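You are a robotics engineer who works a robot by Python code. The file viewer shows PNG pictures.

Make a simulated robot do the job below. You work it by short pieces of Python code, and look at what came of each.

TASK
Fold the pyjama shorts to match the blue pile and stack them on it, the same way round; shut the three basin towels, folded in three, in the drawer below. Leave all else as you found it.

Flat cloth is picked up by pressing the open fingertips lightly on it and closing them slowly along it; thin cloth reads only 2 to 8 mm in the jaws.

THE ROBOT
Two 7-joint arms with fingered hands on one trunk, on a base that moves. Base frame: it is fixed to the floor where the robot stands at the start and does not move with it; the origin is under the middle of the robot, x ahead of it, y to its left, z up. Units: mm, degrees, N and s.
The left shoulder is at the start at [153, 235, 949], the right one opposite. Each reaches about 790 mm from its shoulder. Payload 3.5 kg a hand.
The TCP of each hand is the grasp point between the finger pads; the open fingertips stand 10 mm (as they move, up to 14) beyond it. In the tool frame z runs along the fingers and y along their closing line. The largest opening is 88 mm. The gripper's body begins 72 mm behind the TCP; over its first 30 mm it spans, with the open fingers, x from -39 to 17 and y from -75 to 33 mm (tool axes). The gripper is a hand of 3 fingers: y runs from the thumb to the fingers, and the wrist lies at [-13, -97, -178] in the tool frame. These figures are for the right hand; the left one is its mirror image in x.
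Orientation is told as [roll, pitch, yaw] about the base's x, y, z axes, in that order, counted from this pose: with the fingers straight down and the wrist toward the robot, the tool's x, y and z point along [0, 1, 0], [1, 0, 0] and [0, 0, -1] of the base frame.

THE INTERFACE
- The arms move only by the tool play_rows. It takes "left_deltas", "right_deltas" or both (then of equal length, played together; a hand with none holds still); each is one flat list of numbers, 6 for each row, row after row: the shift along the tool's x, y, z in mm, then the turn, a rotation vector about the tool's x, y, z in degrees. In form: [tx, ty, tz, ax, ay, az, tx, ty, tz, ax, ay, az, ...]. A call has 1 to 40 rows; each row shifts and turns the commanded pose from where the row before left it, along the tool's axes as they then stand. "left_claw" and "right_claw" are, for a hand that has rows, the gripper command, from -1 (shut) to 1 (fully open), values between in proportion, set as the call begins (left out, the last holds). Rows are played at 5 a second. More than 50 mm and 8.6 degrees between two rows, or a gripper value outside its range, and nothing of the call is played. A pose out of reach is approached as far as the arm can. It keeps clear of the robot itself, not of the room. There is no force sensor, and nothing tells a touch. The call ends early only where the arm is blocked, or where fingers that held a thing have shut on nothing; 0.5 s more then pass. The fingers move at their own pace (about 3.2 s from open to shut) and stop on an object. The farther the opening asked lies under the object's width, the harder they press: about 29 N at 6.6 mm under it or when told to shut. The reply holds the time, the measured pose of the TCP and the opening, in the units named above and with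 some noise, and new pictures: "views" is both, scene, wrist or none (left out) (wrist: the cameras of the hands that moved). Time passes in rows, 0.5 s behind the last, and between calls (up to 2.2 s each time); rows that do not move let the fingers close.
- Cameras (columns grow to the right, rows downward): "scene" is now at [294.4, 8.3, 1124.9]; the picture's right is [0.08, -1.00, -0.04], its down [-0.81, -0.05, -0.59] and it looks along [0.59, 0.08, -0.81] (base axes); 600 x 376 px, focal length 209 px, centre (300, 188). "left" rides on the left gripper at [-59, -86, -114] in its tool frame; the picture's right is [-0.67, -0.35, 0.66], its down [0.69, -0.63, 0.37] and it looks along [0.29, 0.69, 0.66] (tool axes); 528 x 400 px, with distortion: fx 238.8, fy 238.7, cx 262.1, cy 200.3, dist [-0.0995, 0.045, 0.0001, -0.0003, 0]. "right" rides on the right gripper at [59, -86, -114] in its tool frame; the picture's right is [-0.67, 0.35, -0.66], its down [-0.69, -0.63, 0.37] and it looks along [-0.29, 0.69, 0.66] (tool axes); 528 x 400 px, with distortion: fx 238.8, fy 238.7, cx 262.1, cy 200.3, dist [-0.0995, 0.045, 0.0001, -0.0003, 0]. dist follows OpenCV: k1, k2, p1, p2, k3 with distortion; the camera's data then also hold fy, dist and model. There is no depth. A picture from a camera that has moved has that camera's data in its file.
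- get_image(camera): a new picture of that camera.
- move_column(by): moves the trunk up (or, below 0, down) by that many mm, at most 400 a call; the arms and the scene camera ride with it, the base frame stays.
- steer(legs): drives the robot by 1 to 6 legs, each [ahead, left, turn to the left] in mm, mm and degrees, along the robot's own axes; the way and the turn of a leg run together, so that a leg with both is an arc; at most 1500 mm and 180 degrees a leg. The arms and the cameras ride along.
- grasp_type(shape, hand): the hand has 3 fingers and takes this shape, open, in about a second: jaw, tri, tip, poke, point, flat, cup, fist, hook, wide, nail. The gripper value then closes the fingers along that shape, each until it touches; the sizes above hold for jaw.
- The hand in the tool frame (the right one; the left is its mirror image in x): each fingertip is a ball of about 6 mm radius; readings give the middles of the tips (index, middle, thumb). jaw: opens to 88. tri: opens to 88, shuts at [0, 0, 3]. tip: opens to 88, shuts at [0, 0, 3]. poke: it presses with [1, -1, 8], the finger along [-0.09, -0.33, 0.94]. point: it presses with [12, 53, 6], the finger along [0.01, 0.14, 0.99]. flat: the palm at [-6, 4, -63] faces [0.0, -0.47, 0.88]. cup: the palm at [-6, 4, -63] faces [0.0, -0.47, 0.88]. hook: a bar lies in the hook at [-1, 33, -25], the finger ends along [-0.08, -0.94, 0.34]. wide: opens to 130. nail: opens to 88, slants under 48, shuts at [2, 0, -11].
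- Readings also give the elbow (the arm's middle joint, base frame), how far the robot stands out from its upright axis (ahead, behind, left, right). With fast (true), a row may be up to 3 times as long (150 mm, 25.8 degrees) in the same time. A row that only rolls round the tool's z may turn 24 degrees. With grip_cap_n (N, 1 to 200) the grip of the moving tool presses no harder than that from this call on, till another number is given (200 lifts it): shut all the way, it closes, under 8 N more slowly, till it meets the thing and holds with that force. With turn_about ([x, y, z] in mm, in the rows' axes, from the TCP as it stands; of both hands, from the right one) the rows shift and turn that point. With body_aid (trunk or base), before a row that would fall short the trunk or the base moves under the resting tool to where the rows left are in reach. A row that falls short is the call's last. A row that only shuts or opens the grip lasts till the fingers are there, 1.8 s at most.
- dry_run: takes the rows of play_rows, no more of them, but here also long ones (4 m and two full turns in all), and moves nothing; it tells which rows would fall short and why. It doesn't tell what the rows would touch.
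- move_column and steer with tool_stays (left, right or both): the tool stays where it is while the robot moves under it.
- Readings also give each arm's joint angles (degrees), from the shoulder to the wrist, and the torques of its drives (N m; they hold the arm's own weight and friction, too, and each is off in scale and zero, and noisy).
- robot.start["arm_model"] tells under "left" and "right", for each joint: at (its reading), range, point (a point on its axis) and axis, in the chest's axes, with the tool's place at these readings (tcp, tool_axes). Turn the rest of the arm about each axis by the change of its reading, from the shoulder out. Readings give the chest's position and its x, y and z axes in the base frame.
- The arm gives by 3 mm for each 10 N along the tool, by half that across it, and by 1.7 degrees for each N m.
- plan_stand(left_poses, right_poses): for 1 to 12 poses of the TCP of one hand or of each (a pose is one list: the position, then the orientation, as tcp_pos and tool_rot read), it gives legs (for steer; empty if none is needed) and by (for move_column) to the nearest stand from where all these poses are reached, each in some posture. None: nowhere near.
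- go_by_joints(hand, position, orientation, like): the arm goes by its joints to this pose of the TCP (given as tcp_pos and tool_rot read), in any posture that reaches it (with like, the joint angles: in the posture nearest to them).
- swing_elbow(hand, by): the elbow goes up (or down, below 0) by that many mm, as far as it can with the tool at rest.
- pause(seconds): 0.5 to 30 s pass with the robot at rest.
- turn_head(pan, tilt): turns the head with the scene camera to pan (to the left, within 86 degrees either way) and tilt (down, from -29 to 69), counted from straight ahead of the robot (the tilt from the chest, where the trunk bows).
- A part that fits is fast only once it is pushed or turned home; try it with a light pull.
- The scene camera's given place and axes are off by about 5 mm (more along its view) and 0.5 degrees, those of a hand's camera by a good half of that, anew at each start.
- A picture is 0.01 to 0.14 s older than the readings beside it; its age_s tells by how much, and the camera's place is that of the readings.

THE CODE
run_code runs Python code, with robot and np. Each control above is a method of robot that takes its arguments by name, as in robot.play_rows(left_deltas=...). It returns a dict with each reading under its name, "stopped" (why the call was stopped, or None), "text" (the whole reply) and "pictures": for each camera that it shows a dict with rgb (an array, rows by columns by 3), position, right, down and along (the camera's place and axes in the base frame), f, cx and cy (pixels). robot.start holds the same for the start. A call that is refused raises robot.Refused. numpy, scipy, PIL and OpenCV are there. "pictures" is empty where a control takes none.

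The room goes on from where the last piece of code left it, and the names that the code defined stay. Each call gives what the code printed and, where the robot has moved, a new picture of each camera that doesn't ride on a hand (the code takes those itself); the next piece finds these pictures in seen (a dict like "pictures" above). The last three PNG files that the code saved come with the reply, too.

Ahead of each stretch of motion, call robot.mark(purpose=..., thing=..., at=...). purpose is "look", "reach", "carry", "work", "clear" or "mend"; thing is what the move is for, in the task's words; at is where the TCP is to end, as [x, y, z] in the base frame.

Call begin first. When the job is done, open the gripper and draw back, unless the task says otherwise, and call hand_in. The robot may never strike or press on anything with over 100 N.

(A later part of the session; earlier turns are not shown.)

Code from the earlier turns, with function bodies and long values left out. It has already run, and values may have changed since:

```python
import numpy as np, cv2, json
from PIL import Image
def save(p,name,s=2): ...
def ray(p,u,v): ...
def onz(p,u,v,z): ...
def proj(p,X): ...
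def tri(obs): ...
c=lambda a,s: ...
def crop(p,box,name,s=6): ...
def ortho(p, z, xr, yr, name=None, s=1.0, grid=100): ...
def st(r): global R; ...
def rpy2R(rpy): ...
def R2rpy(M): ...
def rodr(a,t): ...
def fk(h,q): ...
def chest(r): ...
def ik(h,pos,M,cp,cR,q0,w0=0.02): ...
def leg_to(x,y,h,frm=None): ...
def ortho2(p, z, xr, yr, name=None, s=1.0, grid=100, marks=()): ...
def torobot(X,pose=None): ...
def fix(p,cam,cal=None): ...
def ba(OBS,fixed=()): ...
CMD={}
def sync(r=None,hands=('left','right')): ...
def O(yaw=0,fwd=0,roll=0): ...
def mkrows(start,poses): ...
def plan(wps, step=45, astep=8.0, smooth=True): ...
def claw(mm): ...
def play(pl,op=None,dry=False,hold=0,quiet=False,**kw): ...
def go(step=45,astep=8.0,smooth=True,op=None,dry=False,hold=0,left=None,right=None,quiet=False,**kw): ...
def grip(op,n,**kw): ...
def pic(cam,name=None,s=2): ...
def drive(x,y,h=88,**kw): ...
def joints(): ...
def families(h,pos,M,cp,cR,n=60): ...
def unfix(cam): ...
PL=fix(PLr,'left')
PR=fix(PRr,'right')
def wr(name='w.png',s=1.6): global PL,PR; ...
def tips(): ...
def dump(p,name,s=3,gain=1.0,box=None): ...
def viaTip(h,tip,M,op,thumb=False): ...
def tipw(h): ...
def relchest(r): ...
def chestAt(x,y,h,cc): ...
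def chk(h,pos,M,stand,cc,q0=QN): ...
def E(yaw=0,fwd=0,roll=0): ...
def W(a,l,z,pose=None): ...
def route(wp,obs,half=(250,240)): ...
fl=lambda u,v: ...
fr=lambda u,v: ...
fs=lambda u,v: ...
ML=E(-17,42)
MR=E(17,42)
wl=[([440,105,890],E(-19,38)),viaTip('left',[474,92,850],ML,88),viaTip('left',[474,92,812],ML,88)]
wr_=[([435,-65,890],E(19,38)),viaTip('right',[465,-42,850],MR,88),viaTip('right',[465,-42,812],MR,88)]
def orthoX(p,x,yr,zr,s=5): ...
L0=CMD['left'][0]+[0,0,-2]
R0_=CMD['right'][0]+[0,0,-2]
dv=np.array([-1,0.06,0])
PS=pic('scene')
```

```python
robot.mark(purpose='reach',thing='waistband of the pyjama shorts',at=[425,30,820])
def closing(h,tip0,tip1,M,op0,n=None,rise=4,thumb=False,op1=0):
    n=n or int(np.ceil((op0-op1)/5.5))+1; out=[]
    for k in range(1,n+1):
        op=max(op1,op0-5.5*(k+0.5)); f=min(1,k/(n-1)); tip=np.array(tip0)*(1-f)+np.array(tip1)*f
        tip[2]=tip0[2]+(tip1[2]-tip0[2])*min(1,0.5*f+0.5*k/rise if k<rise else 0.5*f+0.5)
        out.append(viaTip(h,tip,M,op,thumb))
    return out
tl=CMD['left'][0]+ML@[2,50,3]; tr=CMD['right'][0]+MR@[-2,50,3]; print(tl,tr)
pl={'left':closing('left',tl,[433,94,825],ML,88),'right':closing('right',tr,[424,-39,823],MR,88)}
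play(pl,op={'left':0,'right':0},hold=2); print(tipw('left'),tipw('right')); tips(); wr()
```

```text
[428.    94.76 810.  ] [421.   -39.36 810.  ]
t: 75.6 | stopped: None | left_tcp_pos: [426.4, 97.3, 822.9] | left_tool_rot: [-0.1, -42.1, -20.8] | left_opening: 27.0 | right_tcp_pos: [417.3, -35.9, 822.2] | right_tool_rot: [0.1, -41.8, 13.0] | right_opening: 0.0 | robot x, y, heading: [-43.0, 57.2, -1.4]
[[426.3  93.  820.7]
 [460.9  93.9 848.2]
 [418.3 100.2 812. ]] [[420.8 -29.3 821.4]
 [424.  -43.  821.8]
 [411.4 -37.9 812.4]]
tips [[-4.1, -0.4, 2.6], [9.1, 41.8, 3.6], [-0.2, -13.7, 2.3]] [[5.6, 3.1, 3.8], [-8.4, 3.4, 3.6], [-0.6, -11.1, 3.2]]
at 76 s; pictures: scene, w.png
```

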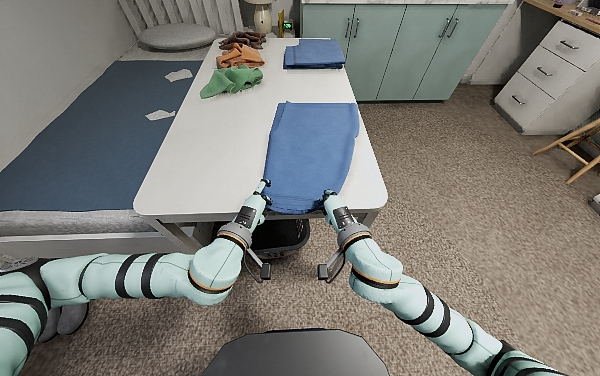

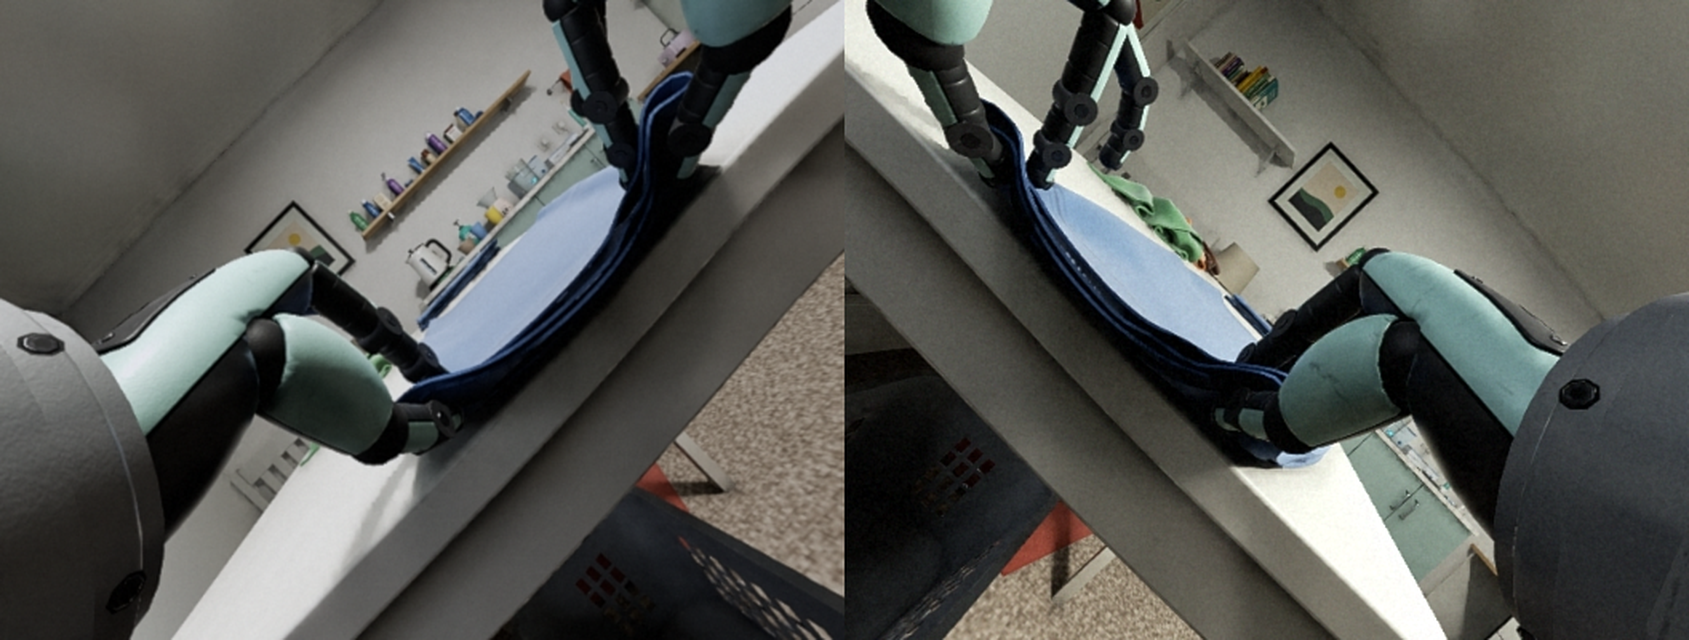

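```python
robot.mark(purpose='work',thing='fold the waist of the pyjama shorts over the legs',at=[908,-12,822])
ax=np.array([np.cos(np.radians(-4.5)),np.sin(np.radians(-4.5)),0]); Lg=CMD['left'][0].copy(); Rg=CMD['right'][0].copy()
def both(s,z,f,yw=17,dl=(0,0,0),dr=(0,0,0)):
    a=Lg+s*ax+dl; b=Rg+s*ax+dr; a[2]=z; b[2]=z
    return (a,E(-yw,f)),(b,E(yw,f))
w=[both(12,880,38),both(55,950,30),both(125,1000,20)]
go(left=[a for a,b in w],right=[b for a,b in w],step=24,op={'left':0,'right':0}); tips(); wr()
```

```text
t: 78.3 | stopped: None | left_tcp_pos: [550.5, 87.7, 999.9] | left_tool_rot: [-0.4, -20.3, -20.8] | left_opening: 12.7 | right_tcp_pos: [541.8, -44.6, 1001.2] | right_tool_rot: [0.0, -20.1, 13.1] | right_opening: 0.0 | robot x, y, heading: [-43.0, 57.2, -1.4]
tips [[-7.5, 1.6, 3.2], [8.3, 32.6, 3.4], [0.8, -8.3, 1.7]] [[5.6, 3.1, 3.8], [-8.4, 3.4, 3.6], [-0.6, -11.1, 3.2]]
at 79 s; pictures: scene, w.png
```

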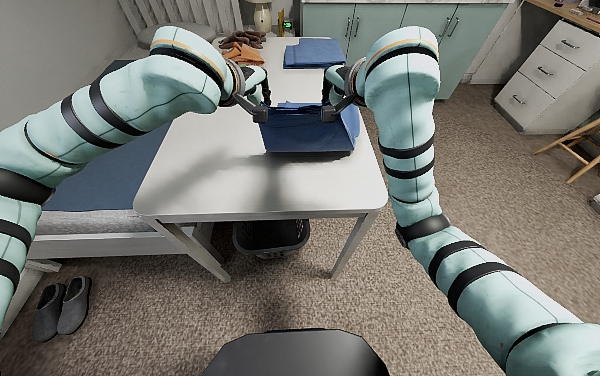

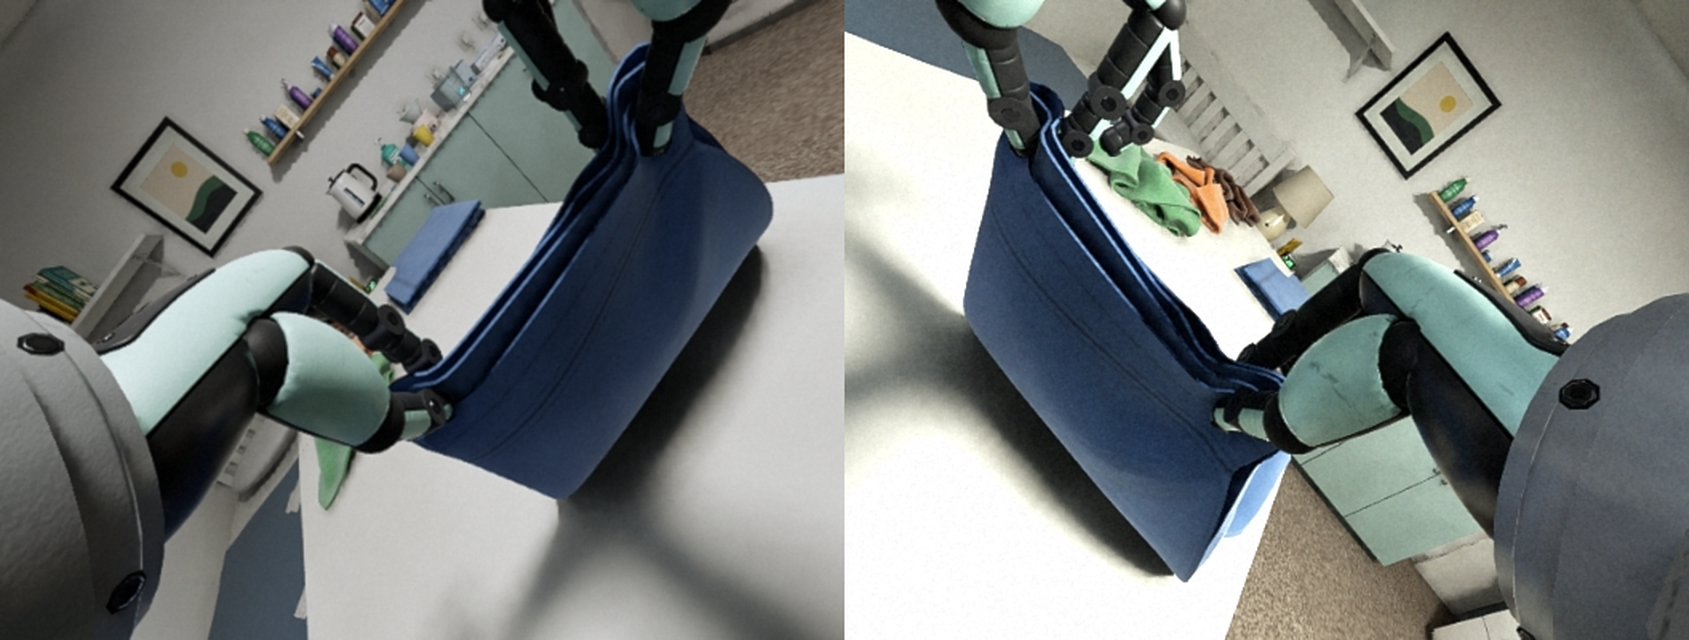

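```python
drive(168,48,-2)
PS=pic('scene','s1.png',2.5); wr(); joints()
```

```text
t: 80.9 | stopped: None | left_tcp_pos: [762.3, 70.9, 1000.1] | left_tool_rot: [0.0, -20.0, -21.6] | left_opening: 10.8 | right_tcp_pos: [751.6, -61.7, 1001.3] | right_tool_rot: [-0.1, -20.2, 12.4] | right_opening: 0.0 | robot x, y, heading: [169.9, 43.8, -2.2]
[[84.9, 49.1, -46.6, 114.1, 70.4, -94.4, 85.6], [63.9, 14.5, -8.2, 117.2, 60.7, -130.7, 67.4]] [[560.0, 402.0, 1039.0], [512.0, -219.0, 889.0]] [-148.0, 307.0]
at 81 s; pictures: scene, s1.png, w.png
```

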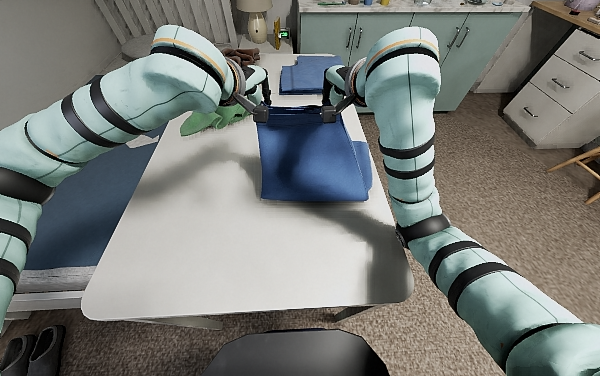

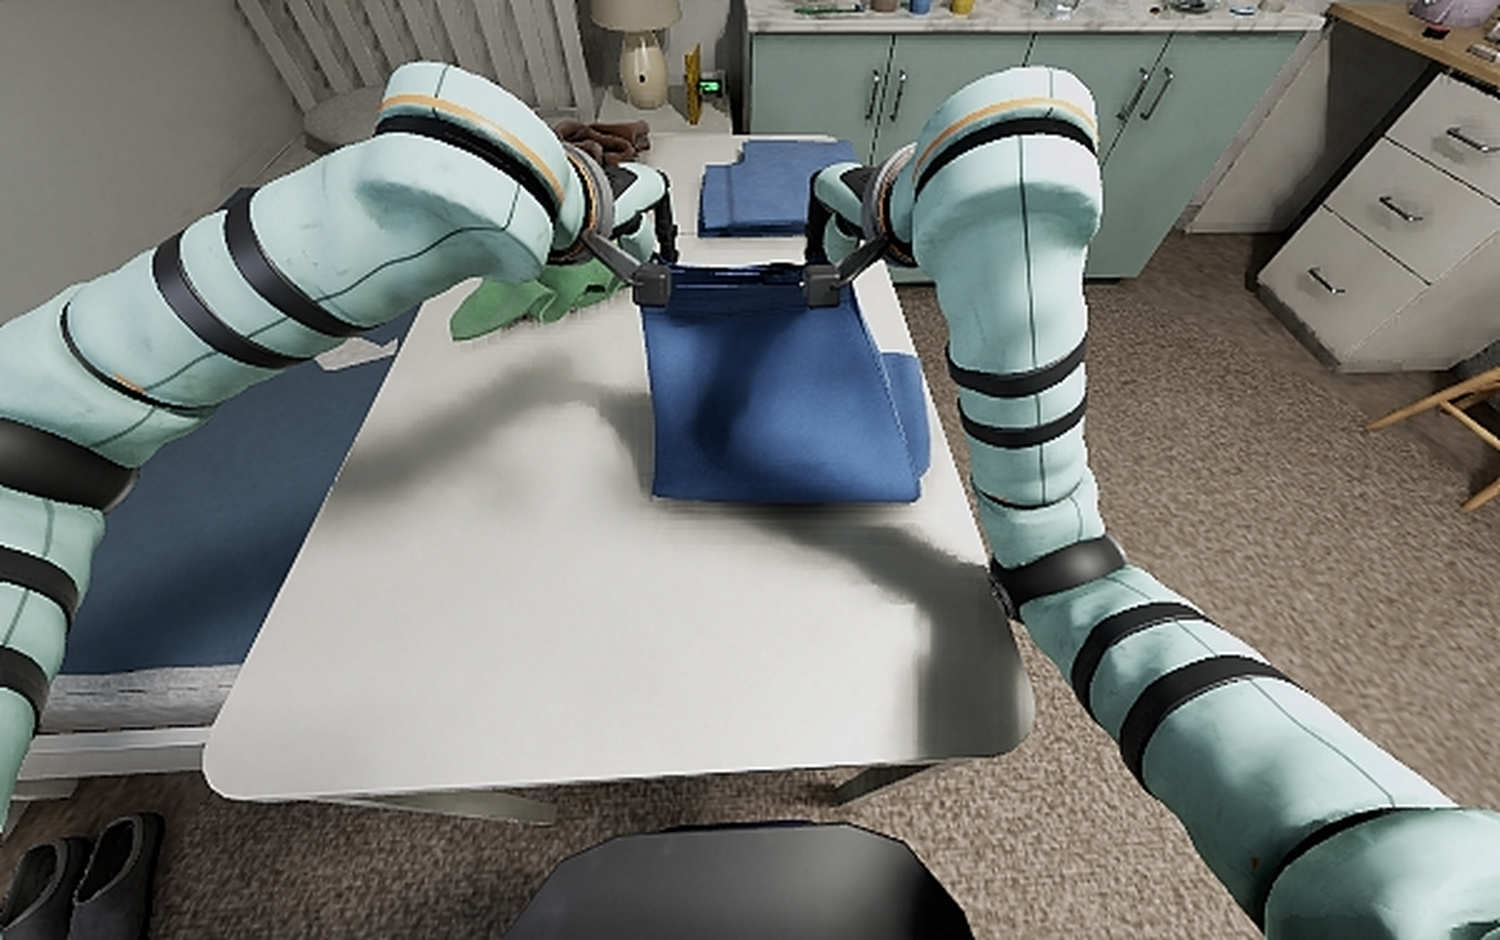

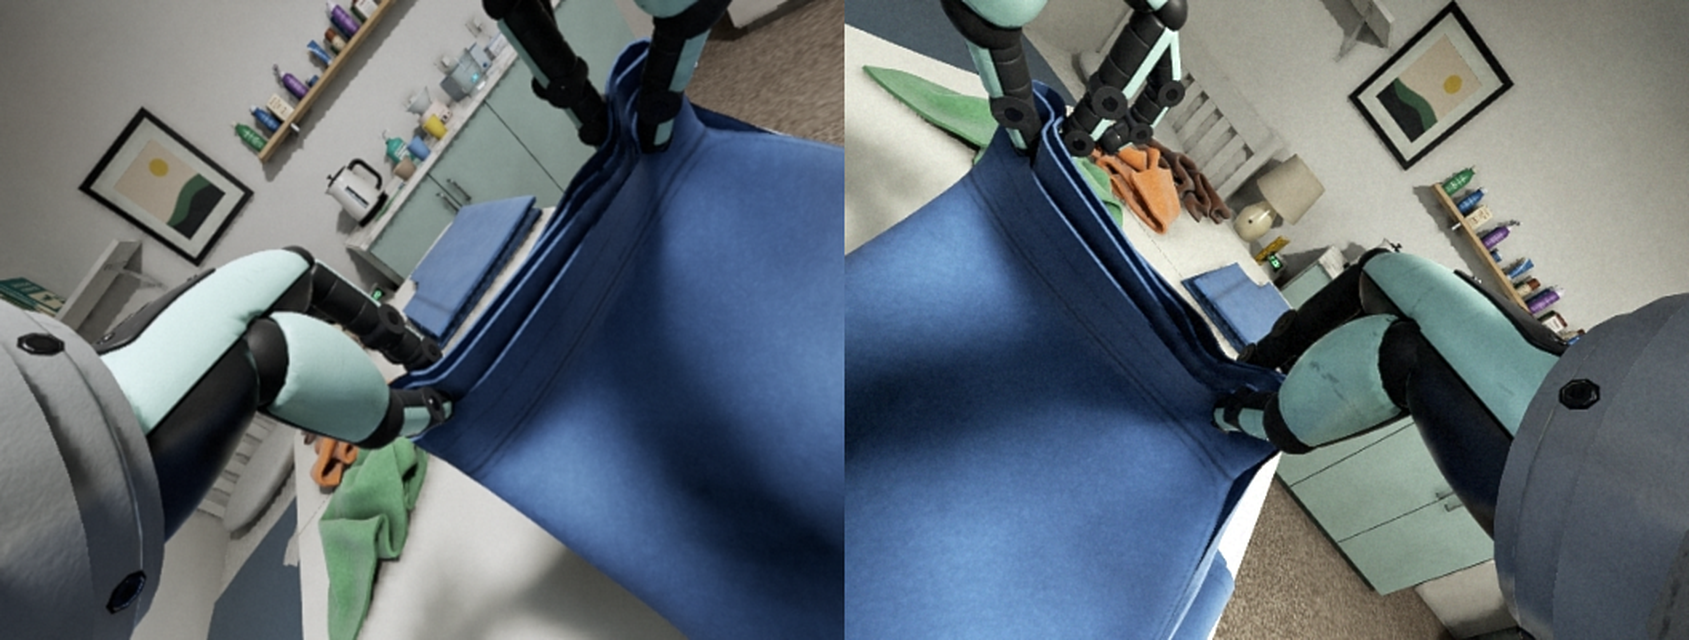

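```python
print([onz(PS,c(u,2.5),c(v,2.5),z).round() for u,v,z in ((919,357,805),(655,497,812),(918,500,812),(922,478,805))])
r=robot.swing_elbow(hand='right',by=140); st(r); joints()
Lend=np.array([912,53,824.]); Rend=np.array([902,-80,824.])
go(left=[([830,61,965],E(-17,12)),([868,57,930],E(-17,5))],right=[([820,-72,965],E(17,12)),([858,-76,930],E(17,5))],dry=True)
```

```text
[array([ 847., -226.,  805.]), array([659.,  99., 812.]), array([ 635., -163.,  812.]), array([ 666., -178.,  805.])]
t: 82.8 | stopped: None | left_tcp_pos: [762.8, 70.3, 999.5] | left_tool_rot: [0.0, -20.0, -21.6] | left_opening: 10.8 | right_tcp_pos: [751.9, -61.8, 1000.9] | right_tool_rot: [-0.1, -20.2, 12.4] | right_opening: 0.0 | robot x, y, heading: [169.9, 43.8, -2.2]
[[84.9, 49.0, -46.6, 114.0, 70.3, -94.3, 85.5], [80.8, 52.2, -42.1, 118.2, 71.6, -100.4, 89.4]] [[560.0, 402.0, 1039.0], [519.0, -360.0, 1030.0]] [-148.0, 307.0]
DRY 3 every row is in reach
left fingertips at the last pose, as now bent (base frame): [[868.0, 49.0, 926.0], [900.0, 53.0, 930.0], [862.0, 60.0, 927.0]]
right fingertips at the last pose, as now bent (base frame): [[860.0, -71.0, 927.0], [863.0, -84.0, 927.0], [848.0, -79.0, 926.0]]
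at 83 s; pictures: scene
```

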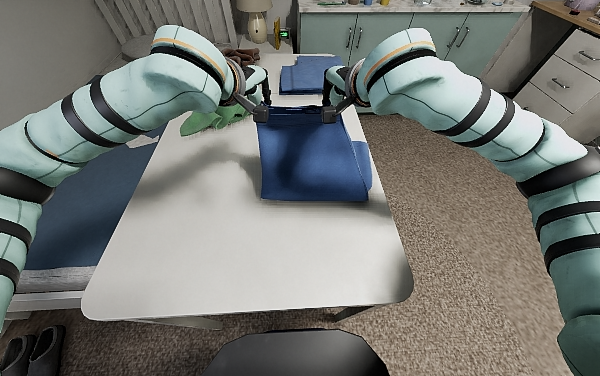

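```python
sync()
go(left=[([830,61,965],E(-17,12)),([868,57,930],E(-17,5))],right=[([820,-72,965],E(17,12)),([858,-76,930],E(17,5))],step=24)
r=robot.move_column(by=-70); st(r); sync(r); joints()
r=go(left=[([900,54,843],E(-17,-6)),(Lend,E(-17,-15))],right=[([890,-79,843],E(17,-6)),(Rend,E(17,-15))],step=14,astep=6)
PS=pic('scene','s1.png',2.5); wr(); joints()
```

```text
t: 84.7 | stopped: None | left_tcp_pos: [867.5, 55.1, 929.7] | left_tool_rot: [-0.3, -4.8, -20.8] | left_opening: 5.6 | right_tcp_pos: [858.1, -75.4, 930.2] | right_tool_rot: [0.2, -4.8, 13.1] | right_opening: 0.0 | robot x, y, heading: [169.9, 43.8, -2.2]
t: 86.2 | stopped: None | left_tcp_pos: [865.9, 55.8, 862.2] | left_tool_rot: [0.1, -5.1, -20.8] | left_opening: 5.0 | right_tcp_pos: [856.9, -75.0, 862.4] | right_tool_rot: [0.1, -4.9, 13.1] | right_opening: 0.0 | robot x, y, heading: [170.0, 43.8, -2.2]
[[91.5, 35.6, -40.7, 85.1, 75.5, -98.0, 67.4], [88.4, 44.4, -40.0, 91.1, 78.9, -97.9, 69.1]] [[614.0, 328.0, 922.0], [576.0, -317.0, 925.0]] [-78.0, 377.0]
t: 88.0 | stopped: None | left_tcp_pos: [915.1, 50.7, 823.3] | left_tool_rot: [-0.5, 15.2, -21.3] | left_opening: 3.4 | right_tcp_pos: [903.5, -79.2, 824.0] | right_tool_rot: [0.4, 15.1, 12.9] | right_opening: 0.0 | robot x, y, heading: [169.8, 43.8, -2.2]
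[[107.6, 17.7, -40.9, 30.3, 84.2, -96.5, 40.5], [100.5, 29.8, -42.4, 48.6, 89.3, -102.6, 50.3]] [[619.0, 212.0, 979.0], [605.0, -227.0, 958.0]] [-78.0, 377.0]
at 89 s; pictures: scene, s1.png, w.png
```

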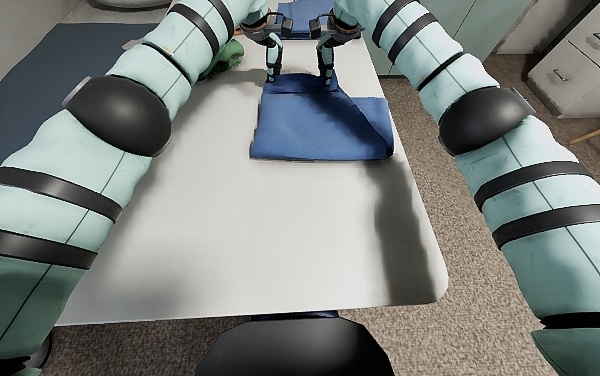

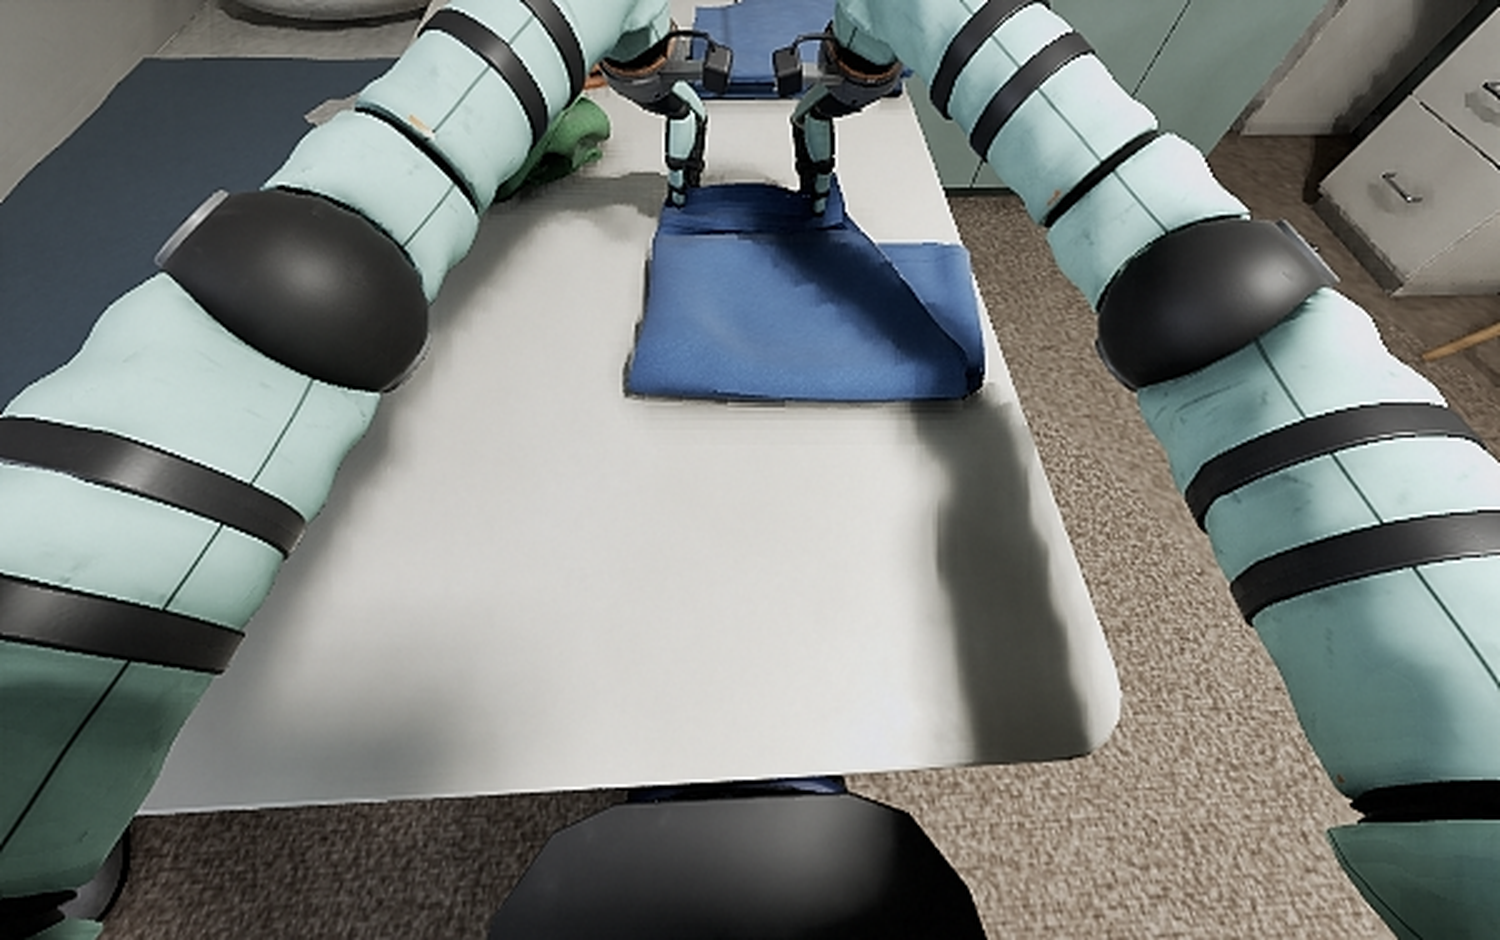

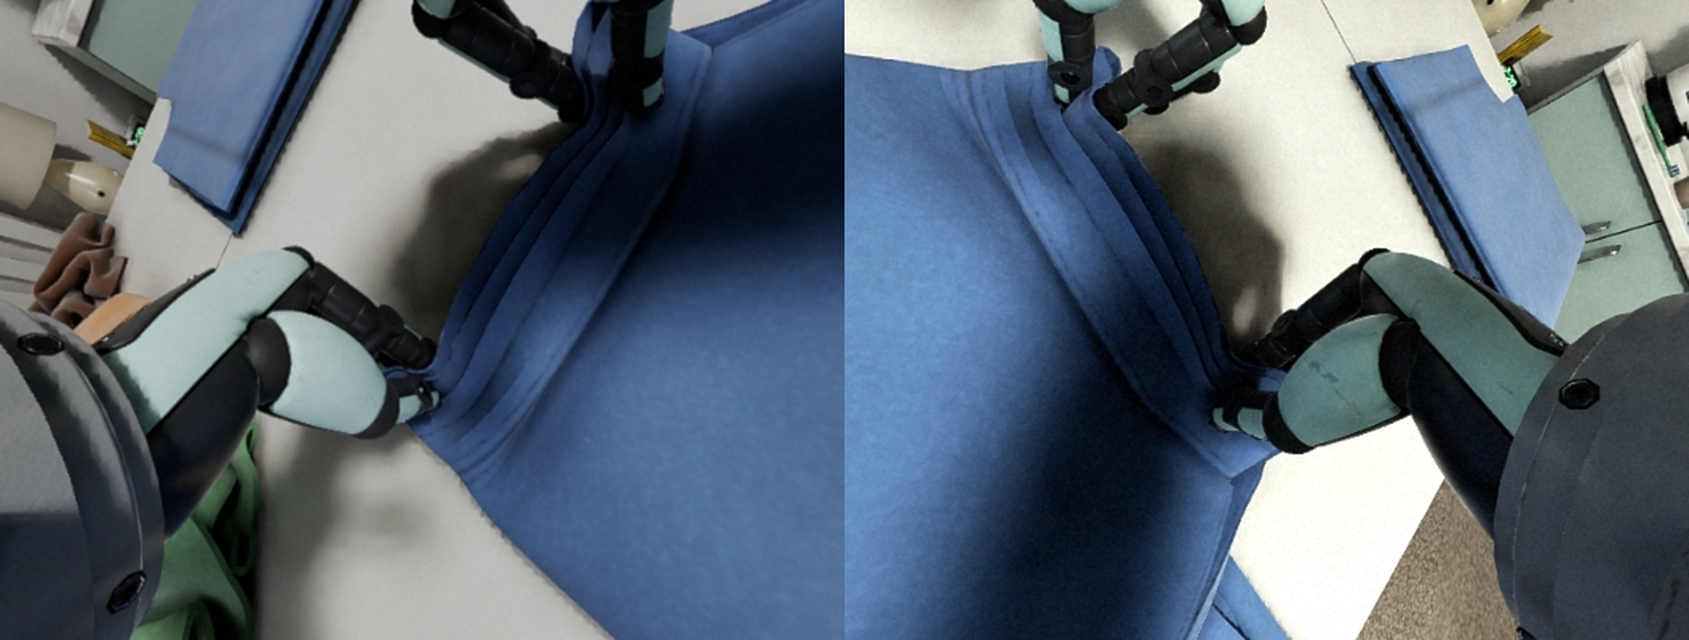

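```python
print([onz(PS,c(u,2.5),c(v,2.5),z).round() for u,v,z in ((967,247,805),(628,390,812),(965,395,812))])
robot.mark(purpose='clear',thing='waistband of the pyjama shorts',at=[860,-10,900])
L0=CMD['left'][0]; R0_=CMD['right'][0]
go(left=[(L0+[4,0,5],None)],right=[(R0_+[4,0,5],None)],step=0.8,op={'left':62,'right':62},hold=1)
wr()
go(left=[(L0+[2,0,50],E(-15,-5)),([850,75,905],E(-10,10))],right=[(R0_+[2,0,50],E(15,-5)),([835,-140,905],E(10,10))],step=25)
PS=pic('scene','s1.png',2.5); ortho2(PS,810,(500,1120),(-280,180),'top.png',s=2.2,grid=50);
```

```text
[array([ 850., -226.,  805.]), array([692., 101., 812.]), array([ 668., -169.,  812.])]
t: 92.5 | stopped: None | left_tcp_pos: [921.1, 52.7, 826.7] | left_tool_rot: [-0.2, 15.2, -21.3] | left_opening: 61.0 | right_tcp_pos: [907.1, -81.1, 827.2] | right_tool_rot: [0.0, 15.0, 12.8] | right_opening: 60.8 | robot x, y, heading: [169.9, 43.8, -2.2]
t: 94.7 | stopped: None | left_tcp_pos: [851.5, 76.2, 903.2] | left_tool_rot: [0.2, -9.9, -14.5] | left_opening: 61.0 | right_tcp_pos: [835.5, -141.5, 902.6] | right_tool_rot: [0.1, -10.0, 6.0] | right_opening: 60.8 | robot x, y, heading: [169.9, 43.8, -2.2]
at 95 s; pictures: scene, w.png, s1.png, top.png
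```

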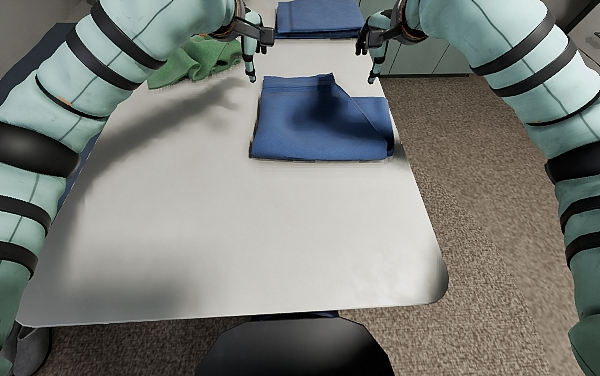

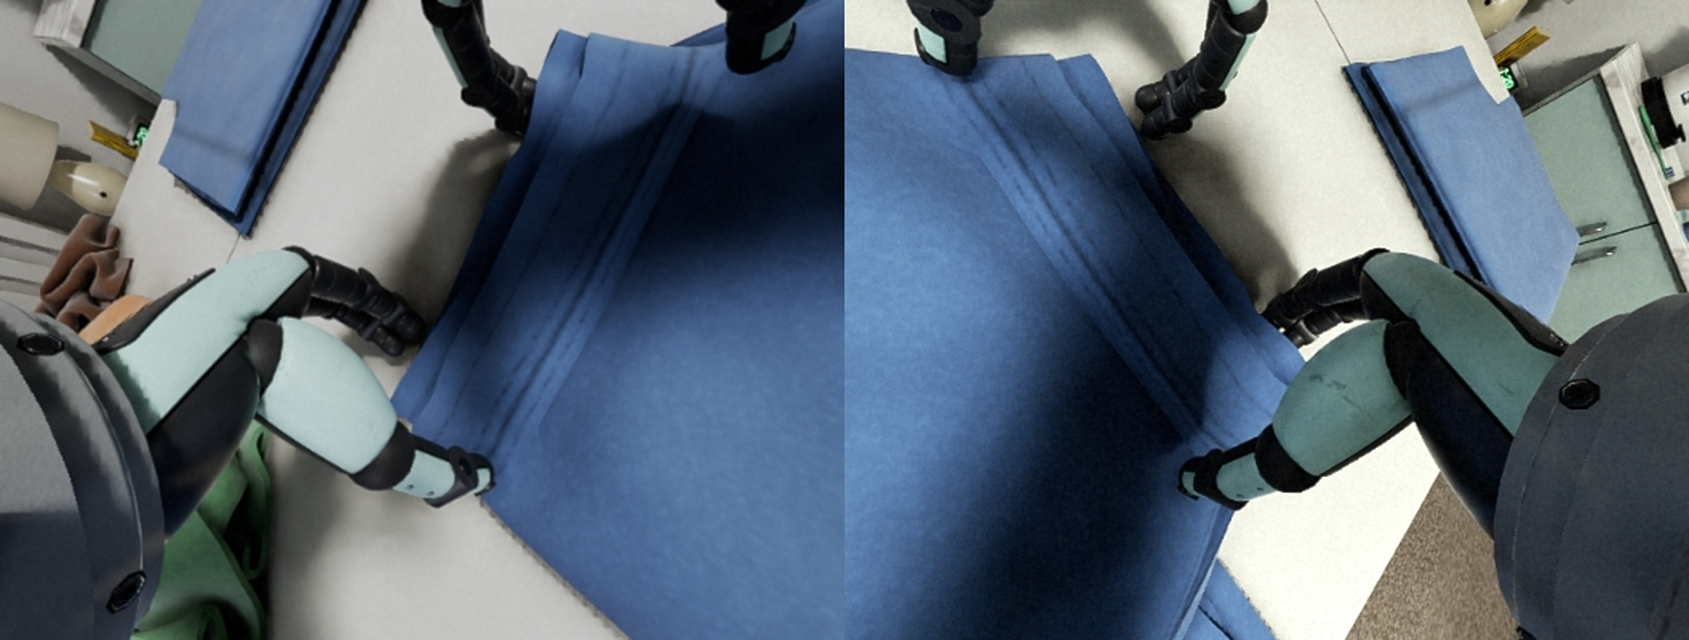

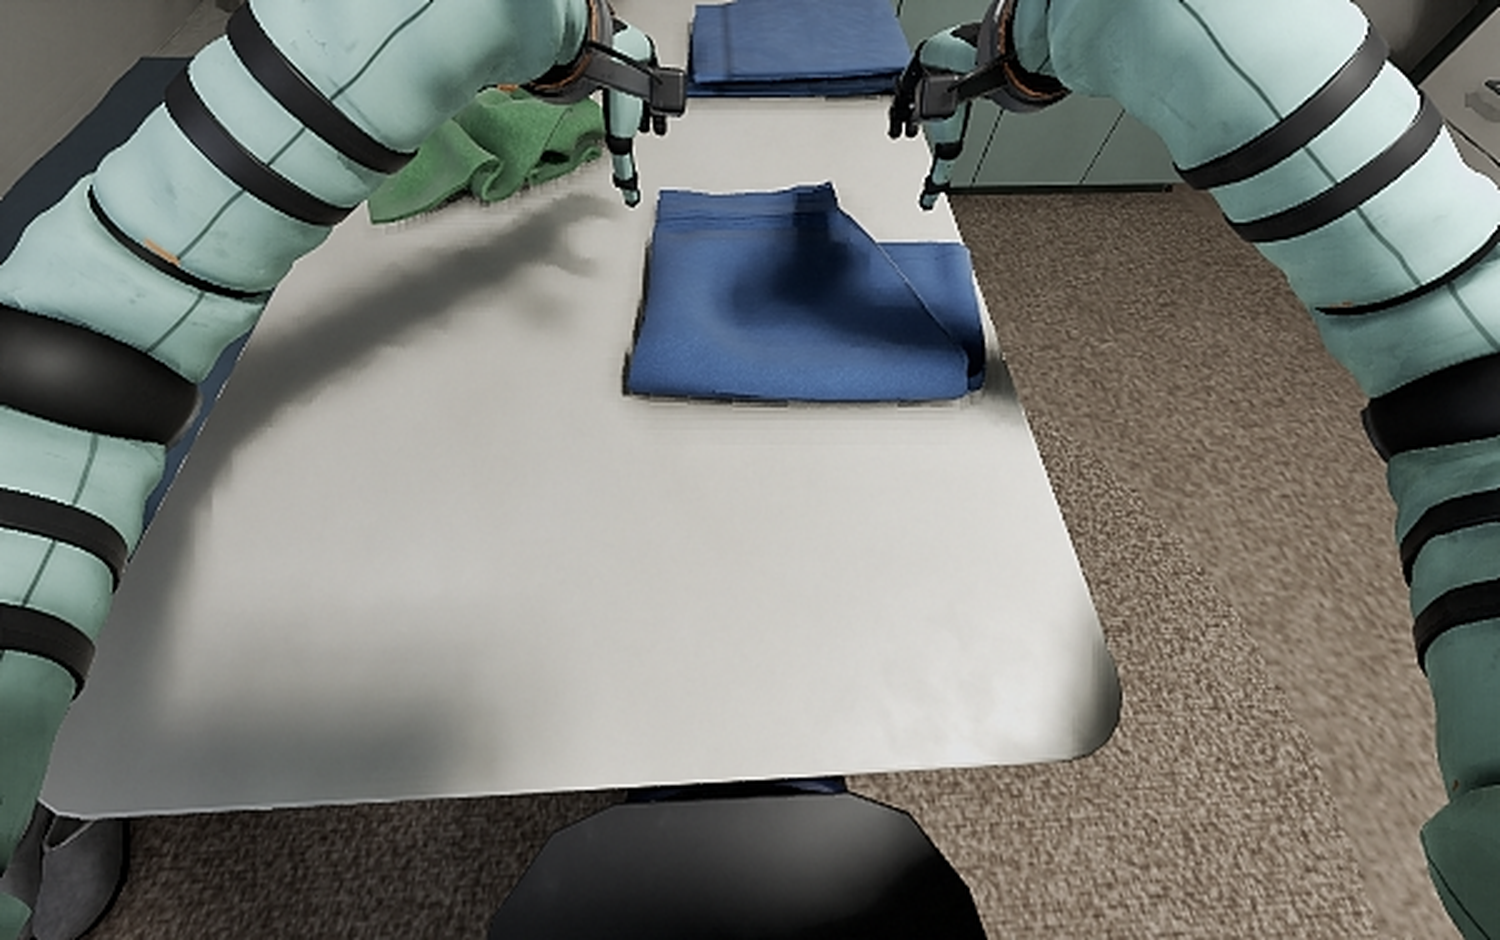

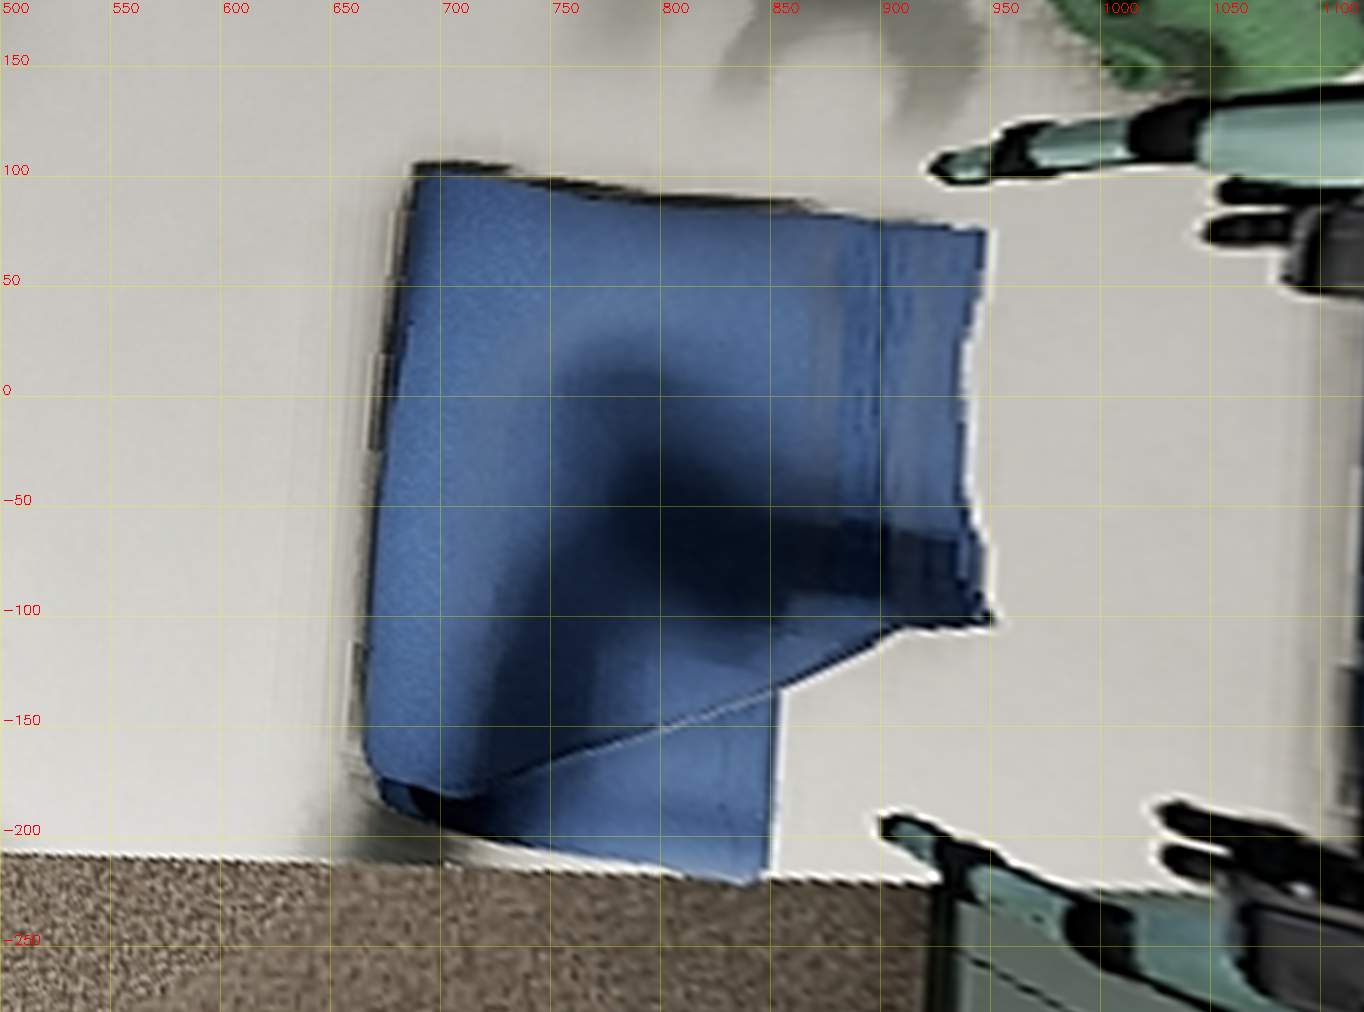

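```python
robot.mark(purpose='reach',thing='folded edge of the pyjama shorts',at=[690,-35,815])
drive(55,10,-3)
fx=lambda y: 677+0.085*y   # front of the fold
ML=E(-6,12); MR=E(4,12); op=52
wl=[viaTip('left',[fx(62)-20,63,850],ML,op,True),viaTip('left',[fx(62)-20,63,830],ML,op,True)]
wr_=[viaTip('right',[fx(-132)-20,-132,850],MR,op,True),viaTip('right',[fx(-132)-20,-132,830],MR,op,True)]
go(left=wl,right=wr_,step=[30,15],op={'left':op,'right':op}); print(tipw('left'),tipw('right')); joints(); wr()
PS=pic('scene'); ortho2(PS,810,(500,1120),(-280,180),'top.png',s=2.2,grid=50);
```

```text
t: 96.5 | stopped: None | left_tcp_pos: [738.3, 33.3, 903.3] | left_tool_rot: [0.2, -9.9, -15.3] | left_opening: 61.0 | right_tcp_pos: [718.9, -184.5, 902.5] | right_tool_rot: [0.2, -10.0, 5.2] | right_opening: 60.8 | robot x, y, heading: [57.3, 9.3, -2.9]
t: 97.9 | stopped: None | left_tcp_pos: [692.1, 58.2, 838.4] | left_tool_rot: [-0.1, -11.9, -10.0] | left_opening: 51.2 | right_tcp_pos: [676.3, -131.3, 838.7] | right_tool_rot: [0.0, -11.9, 0.0] | right_opening: 51.0 | robot x, y, heading: [57.4, 9.4, -2.8]
[[723.   47.2 840.7]
 [724.7  61.2 841.4]
 [661.5  63.6 829.4]] [[ 708.5 -126.3  843. ]
 [ 708.4 -139.8  842.5]
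 [ 644.9 -131.3  829.8]]
[[82.7, 46.4, -44.3, 111.4, 69.4, -107.5, 95.2], [81.7, 51.5, -44.5, 114.9, 71.3, -109.2, 99.8]] [[480.0, 353.0, 900.0], [431.0, -395.0, 908.0]] [-77.0, 377.0]
at 98 s; pictures: scene, w.png, top.png
```

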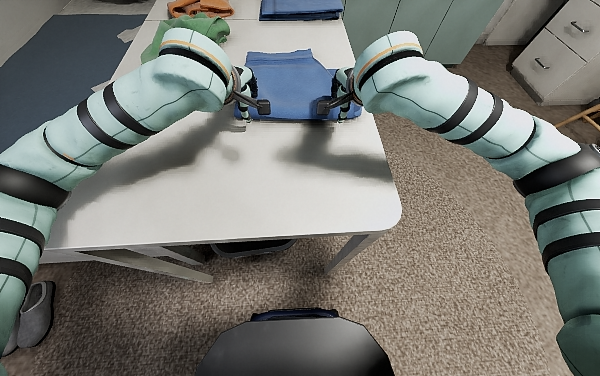

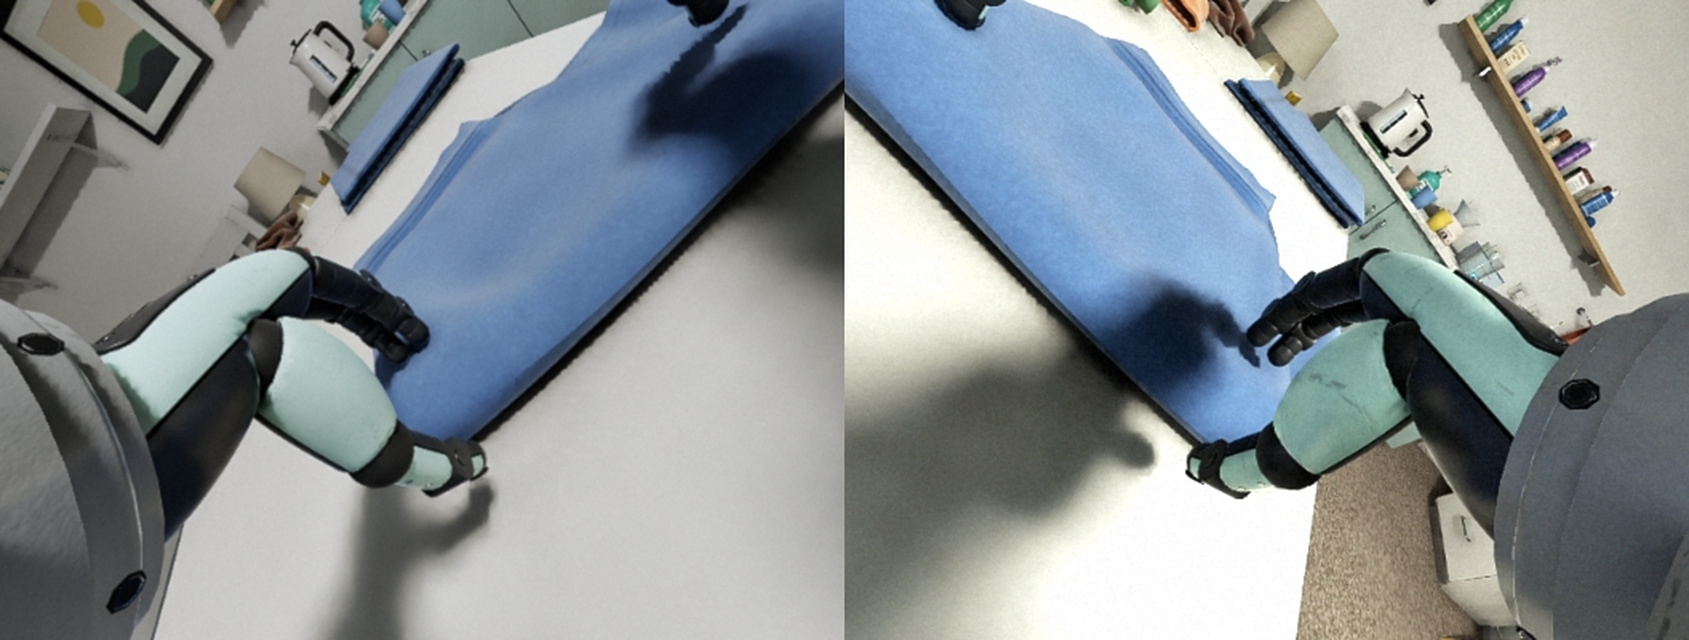

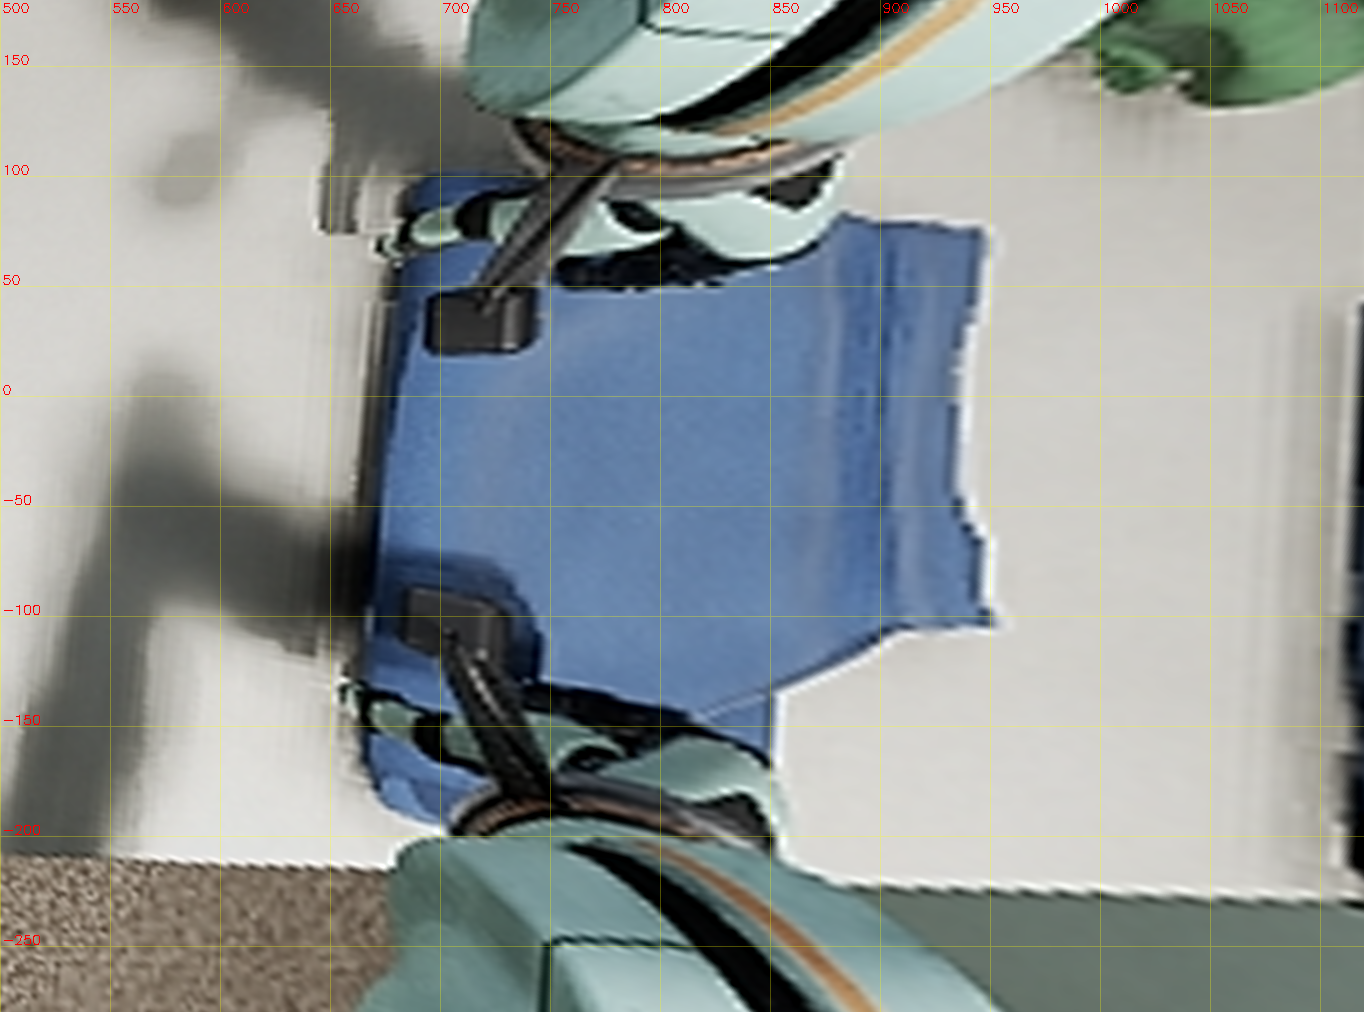

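```python
for h in ('left','right'): r=robot.swing_elbow(hand=h,by=85)
st(r); joints()
def scoop(h,p0,p1,yaw,f0,f1,op0,base=E):
    n=int(np.ceil(op0/5.5))+1; out=[]
    for k in range(1,n+1):
        op=max(0,op0-5.5*(k+0.5)); f=min(1,k/(n-1))
        out.append(viaTip(h,np.array(p0)*(1-f)+np.array(p1)*f,base(yaw,f0+(f1-f0)*f**1.5),op,True))
    return out
tl=np.array([fx(62)-18,63,806.5]); tr=np.array([fx(-132)-18,-132,806.5])
go(left=[viaTip('left',tl,ML,op,True)],right=[viaTip('right',tr,MR,op,True)],step=7)
print(tipw('left'),tipw('right')); wr('w0.png')
play({'left':scoop('left',tl,tl+[34,-5,0.5],-6,12,32,op),'right':scoop('right',tr,tr+[34,0,0.5],4,12,32,op)},op={'left':0,'right':0},hold=2)
print(tipw('left'),tipw('right')); tips(); joints(); wr()
```

```text
t: 100.2 | stopped: None | left_tcp_pos: [692.9, 58.1, 838.7] | left_tool_rot: [-0.1, -11.9, -10.0] | left_opening: 51.2 | right_tcp_pos: [676.5, -131.4, 839.1] | right_tool_rot: [0.0, -11.9, 0.0] | right_opening: 51.0 | robot x, y, heading: [57.4, 9.4, -2.8]
[[99.6, 56.6, -67.2, 112.0, 71.6, -91.5, 102.4], [98.9, 61.2, -67.4, 115.7, 72.6, -93.7, 106.5]] [[484.0, 371.0, 985.0], [431.0, -410.0, 990.9]] [-77.0, 377.0]
t: 101.3 | stopped: None | left_tcp_pos: [693.5, 58.2, 816.8] | left_tool_rot: [-0.1, -12.0, -10.0] | left_opening: 51.5 | right_tcp_pos: [678.0, -131.7, 816.9] | right_tool_rot: [0.0, -11.9, 0.0] | right_opening: 50.4 | robot x, y, heading: [57.4, 9.4, -2.8]
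[[724.3  48.  820.7]
 [727.1  61.4 819.4]
 [662.9  63.6 807.7]] [[ 710.2 -126.7  821.2]
 [ 710.1 -140.2  820.7]
 [ 646.6 -131.7  808. ]]
t: 104.6 | stopped: None | left_tcp_pos: [699.5, 56.3, 817.4] | left_tool_rot: [-0.2, -32.5, -10.0] | left_opening: 2.1 | right_tcp_pos: [683.1, -129.8, 816.5] | right_tool_rot: [0.2, -32.1, 0.2] | right_opening: 1.0 | robot x, y, heading: [57.4, 9.4, -2.8]
[[702.4  51.2 816.4]
 [705.9  63.9 816.4]
 [689.7  57.5 808.9]] [[ 688.1 -124.9  814.2]
 [ 689.8 -138.9  816.6]
 [ 673.1 -130.2  807.8]]
tips [[-4.5, 2.6, 2.9], [8.6, 3.7, 3.5], [-0.5, -12.9, 1.9]] [[4.9, 3.0, 4.6], [-9.1, 5.7, 3.4], [-0.4, -13.1, 2.1]]
[[88.7, 55.6, -69.9, 118.8, 36.8, -89.4, 113.7], [88.0, 59.7, -70.3, 122.1, 38.7, -93.0, 117.6]] [[474.0, 383.0, 935.0], [422.0, -417.0, 942.0]] [-77.0, 377.0]
at 105 s; pictures: scene, w0.png, w.png
```

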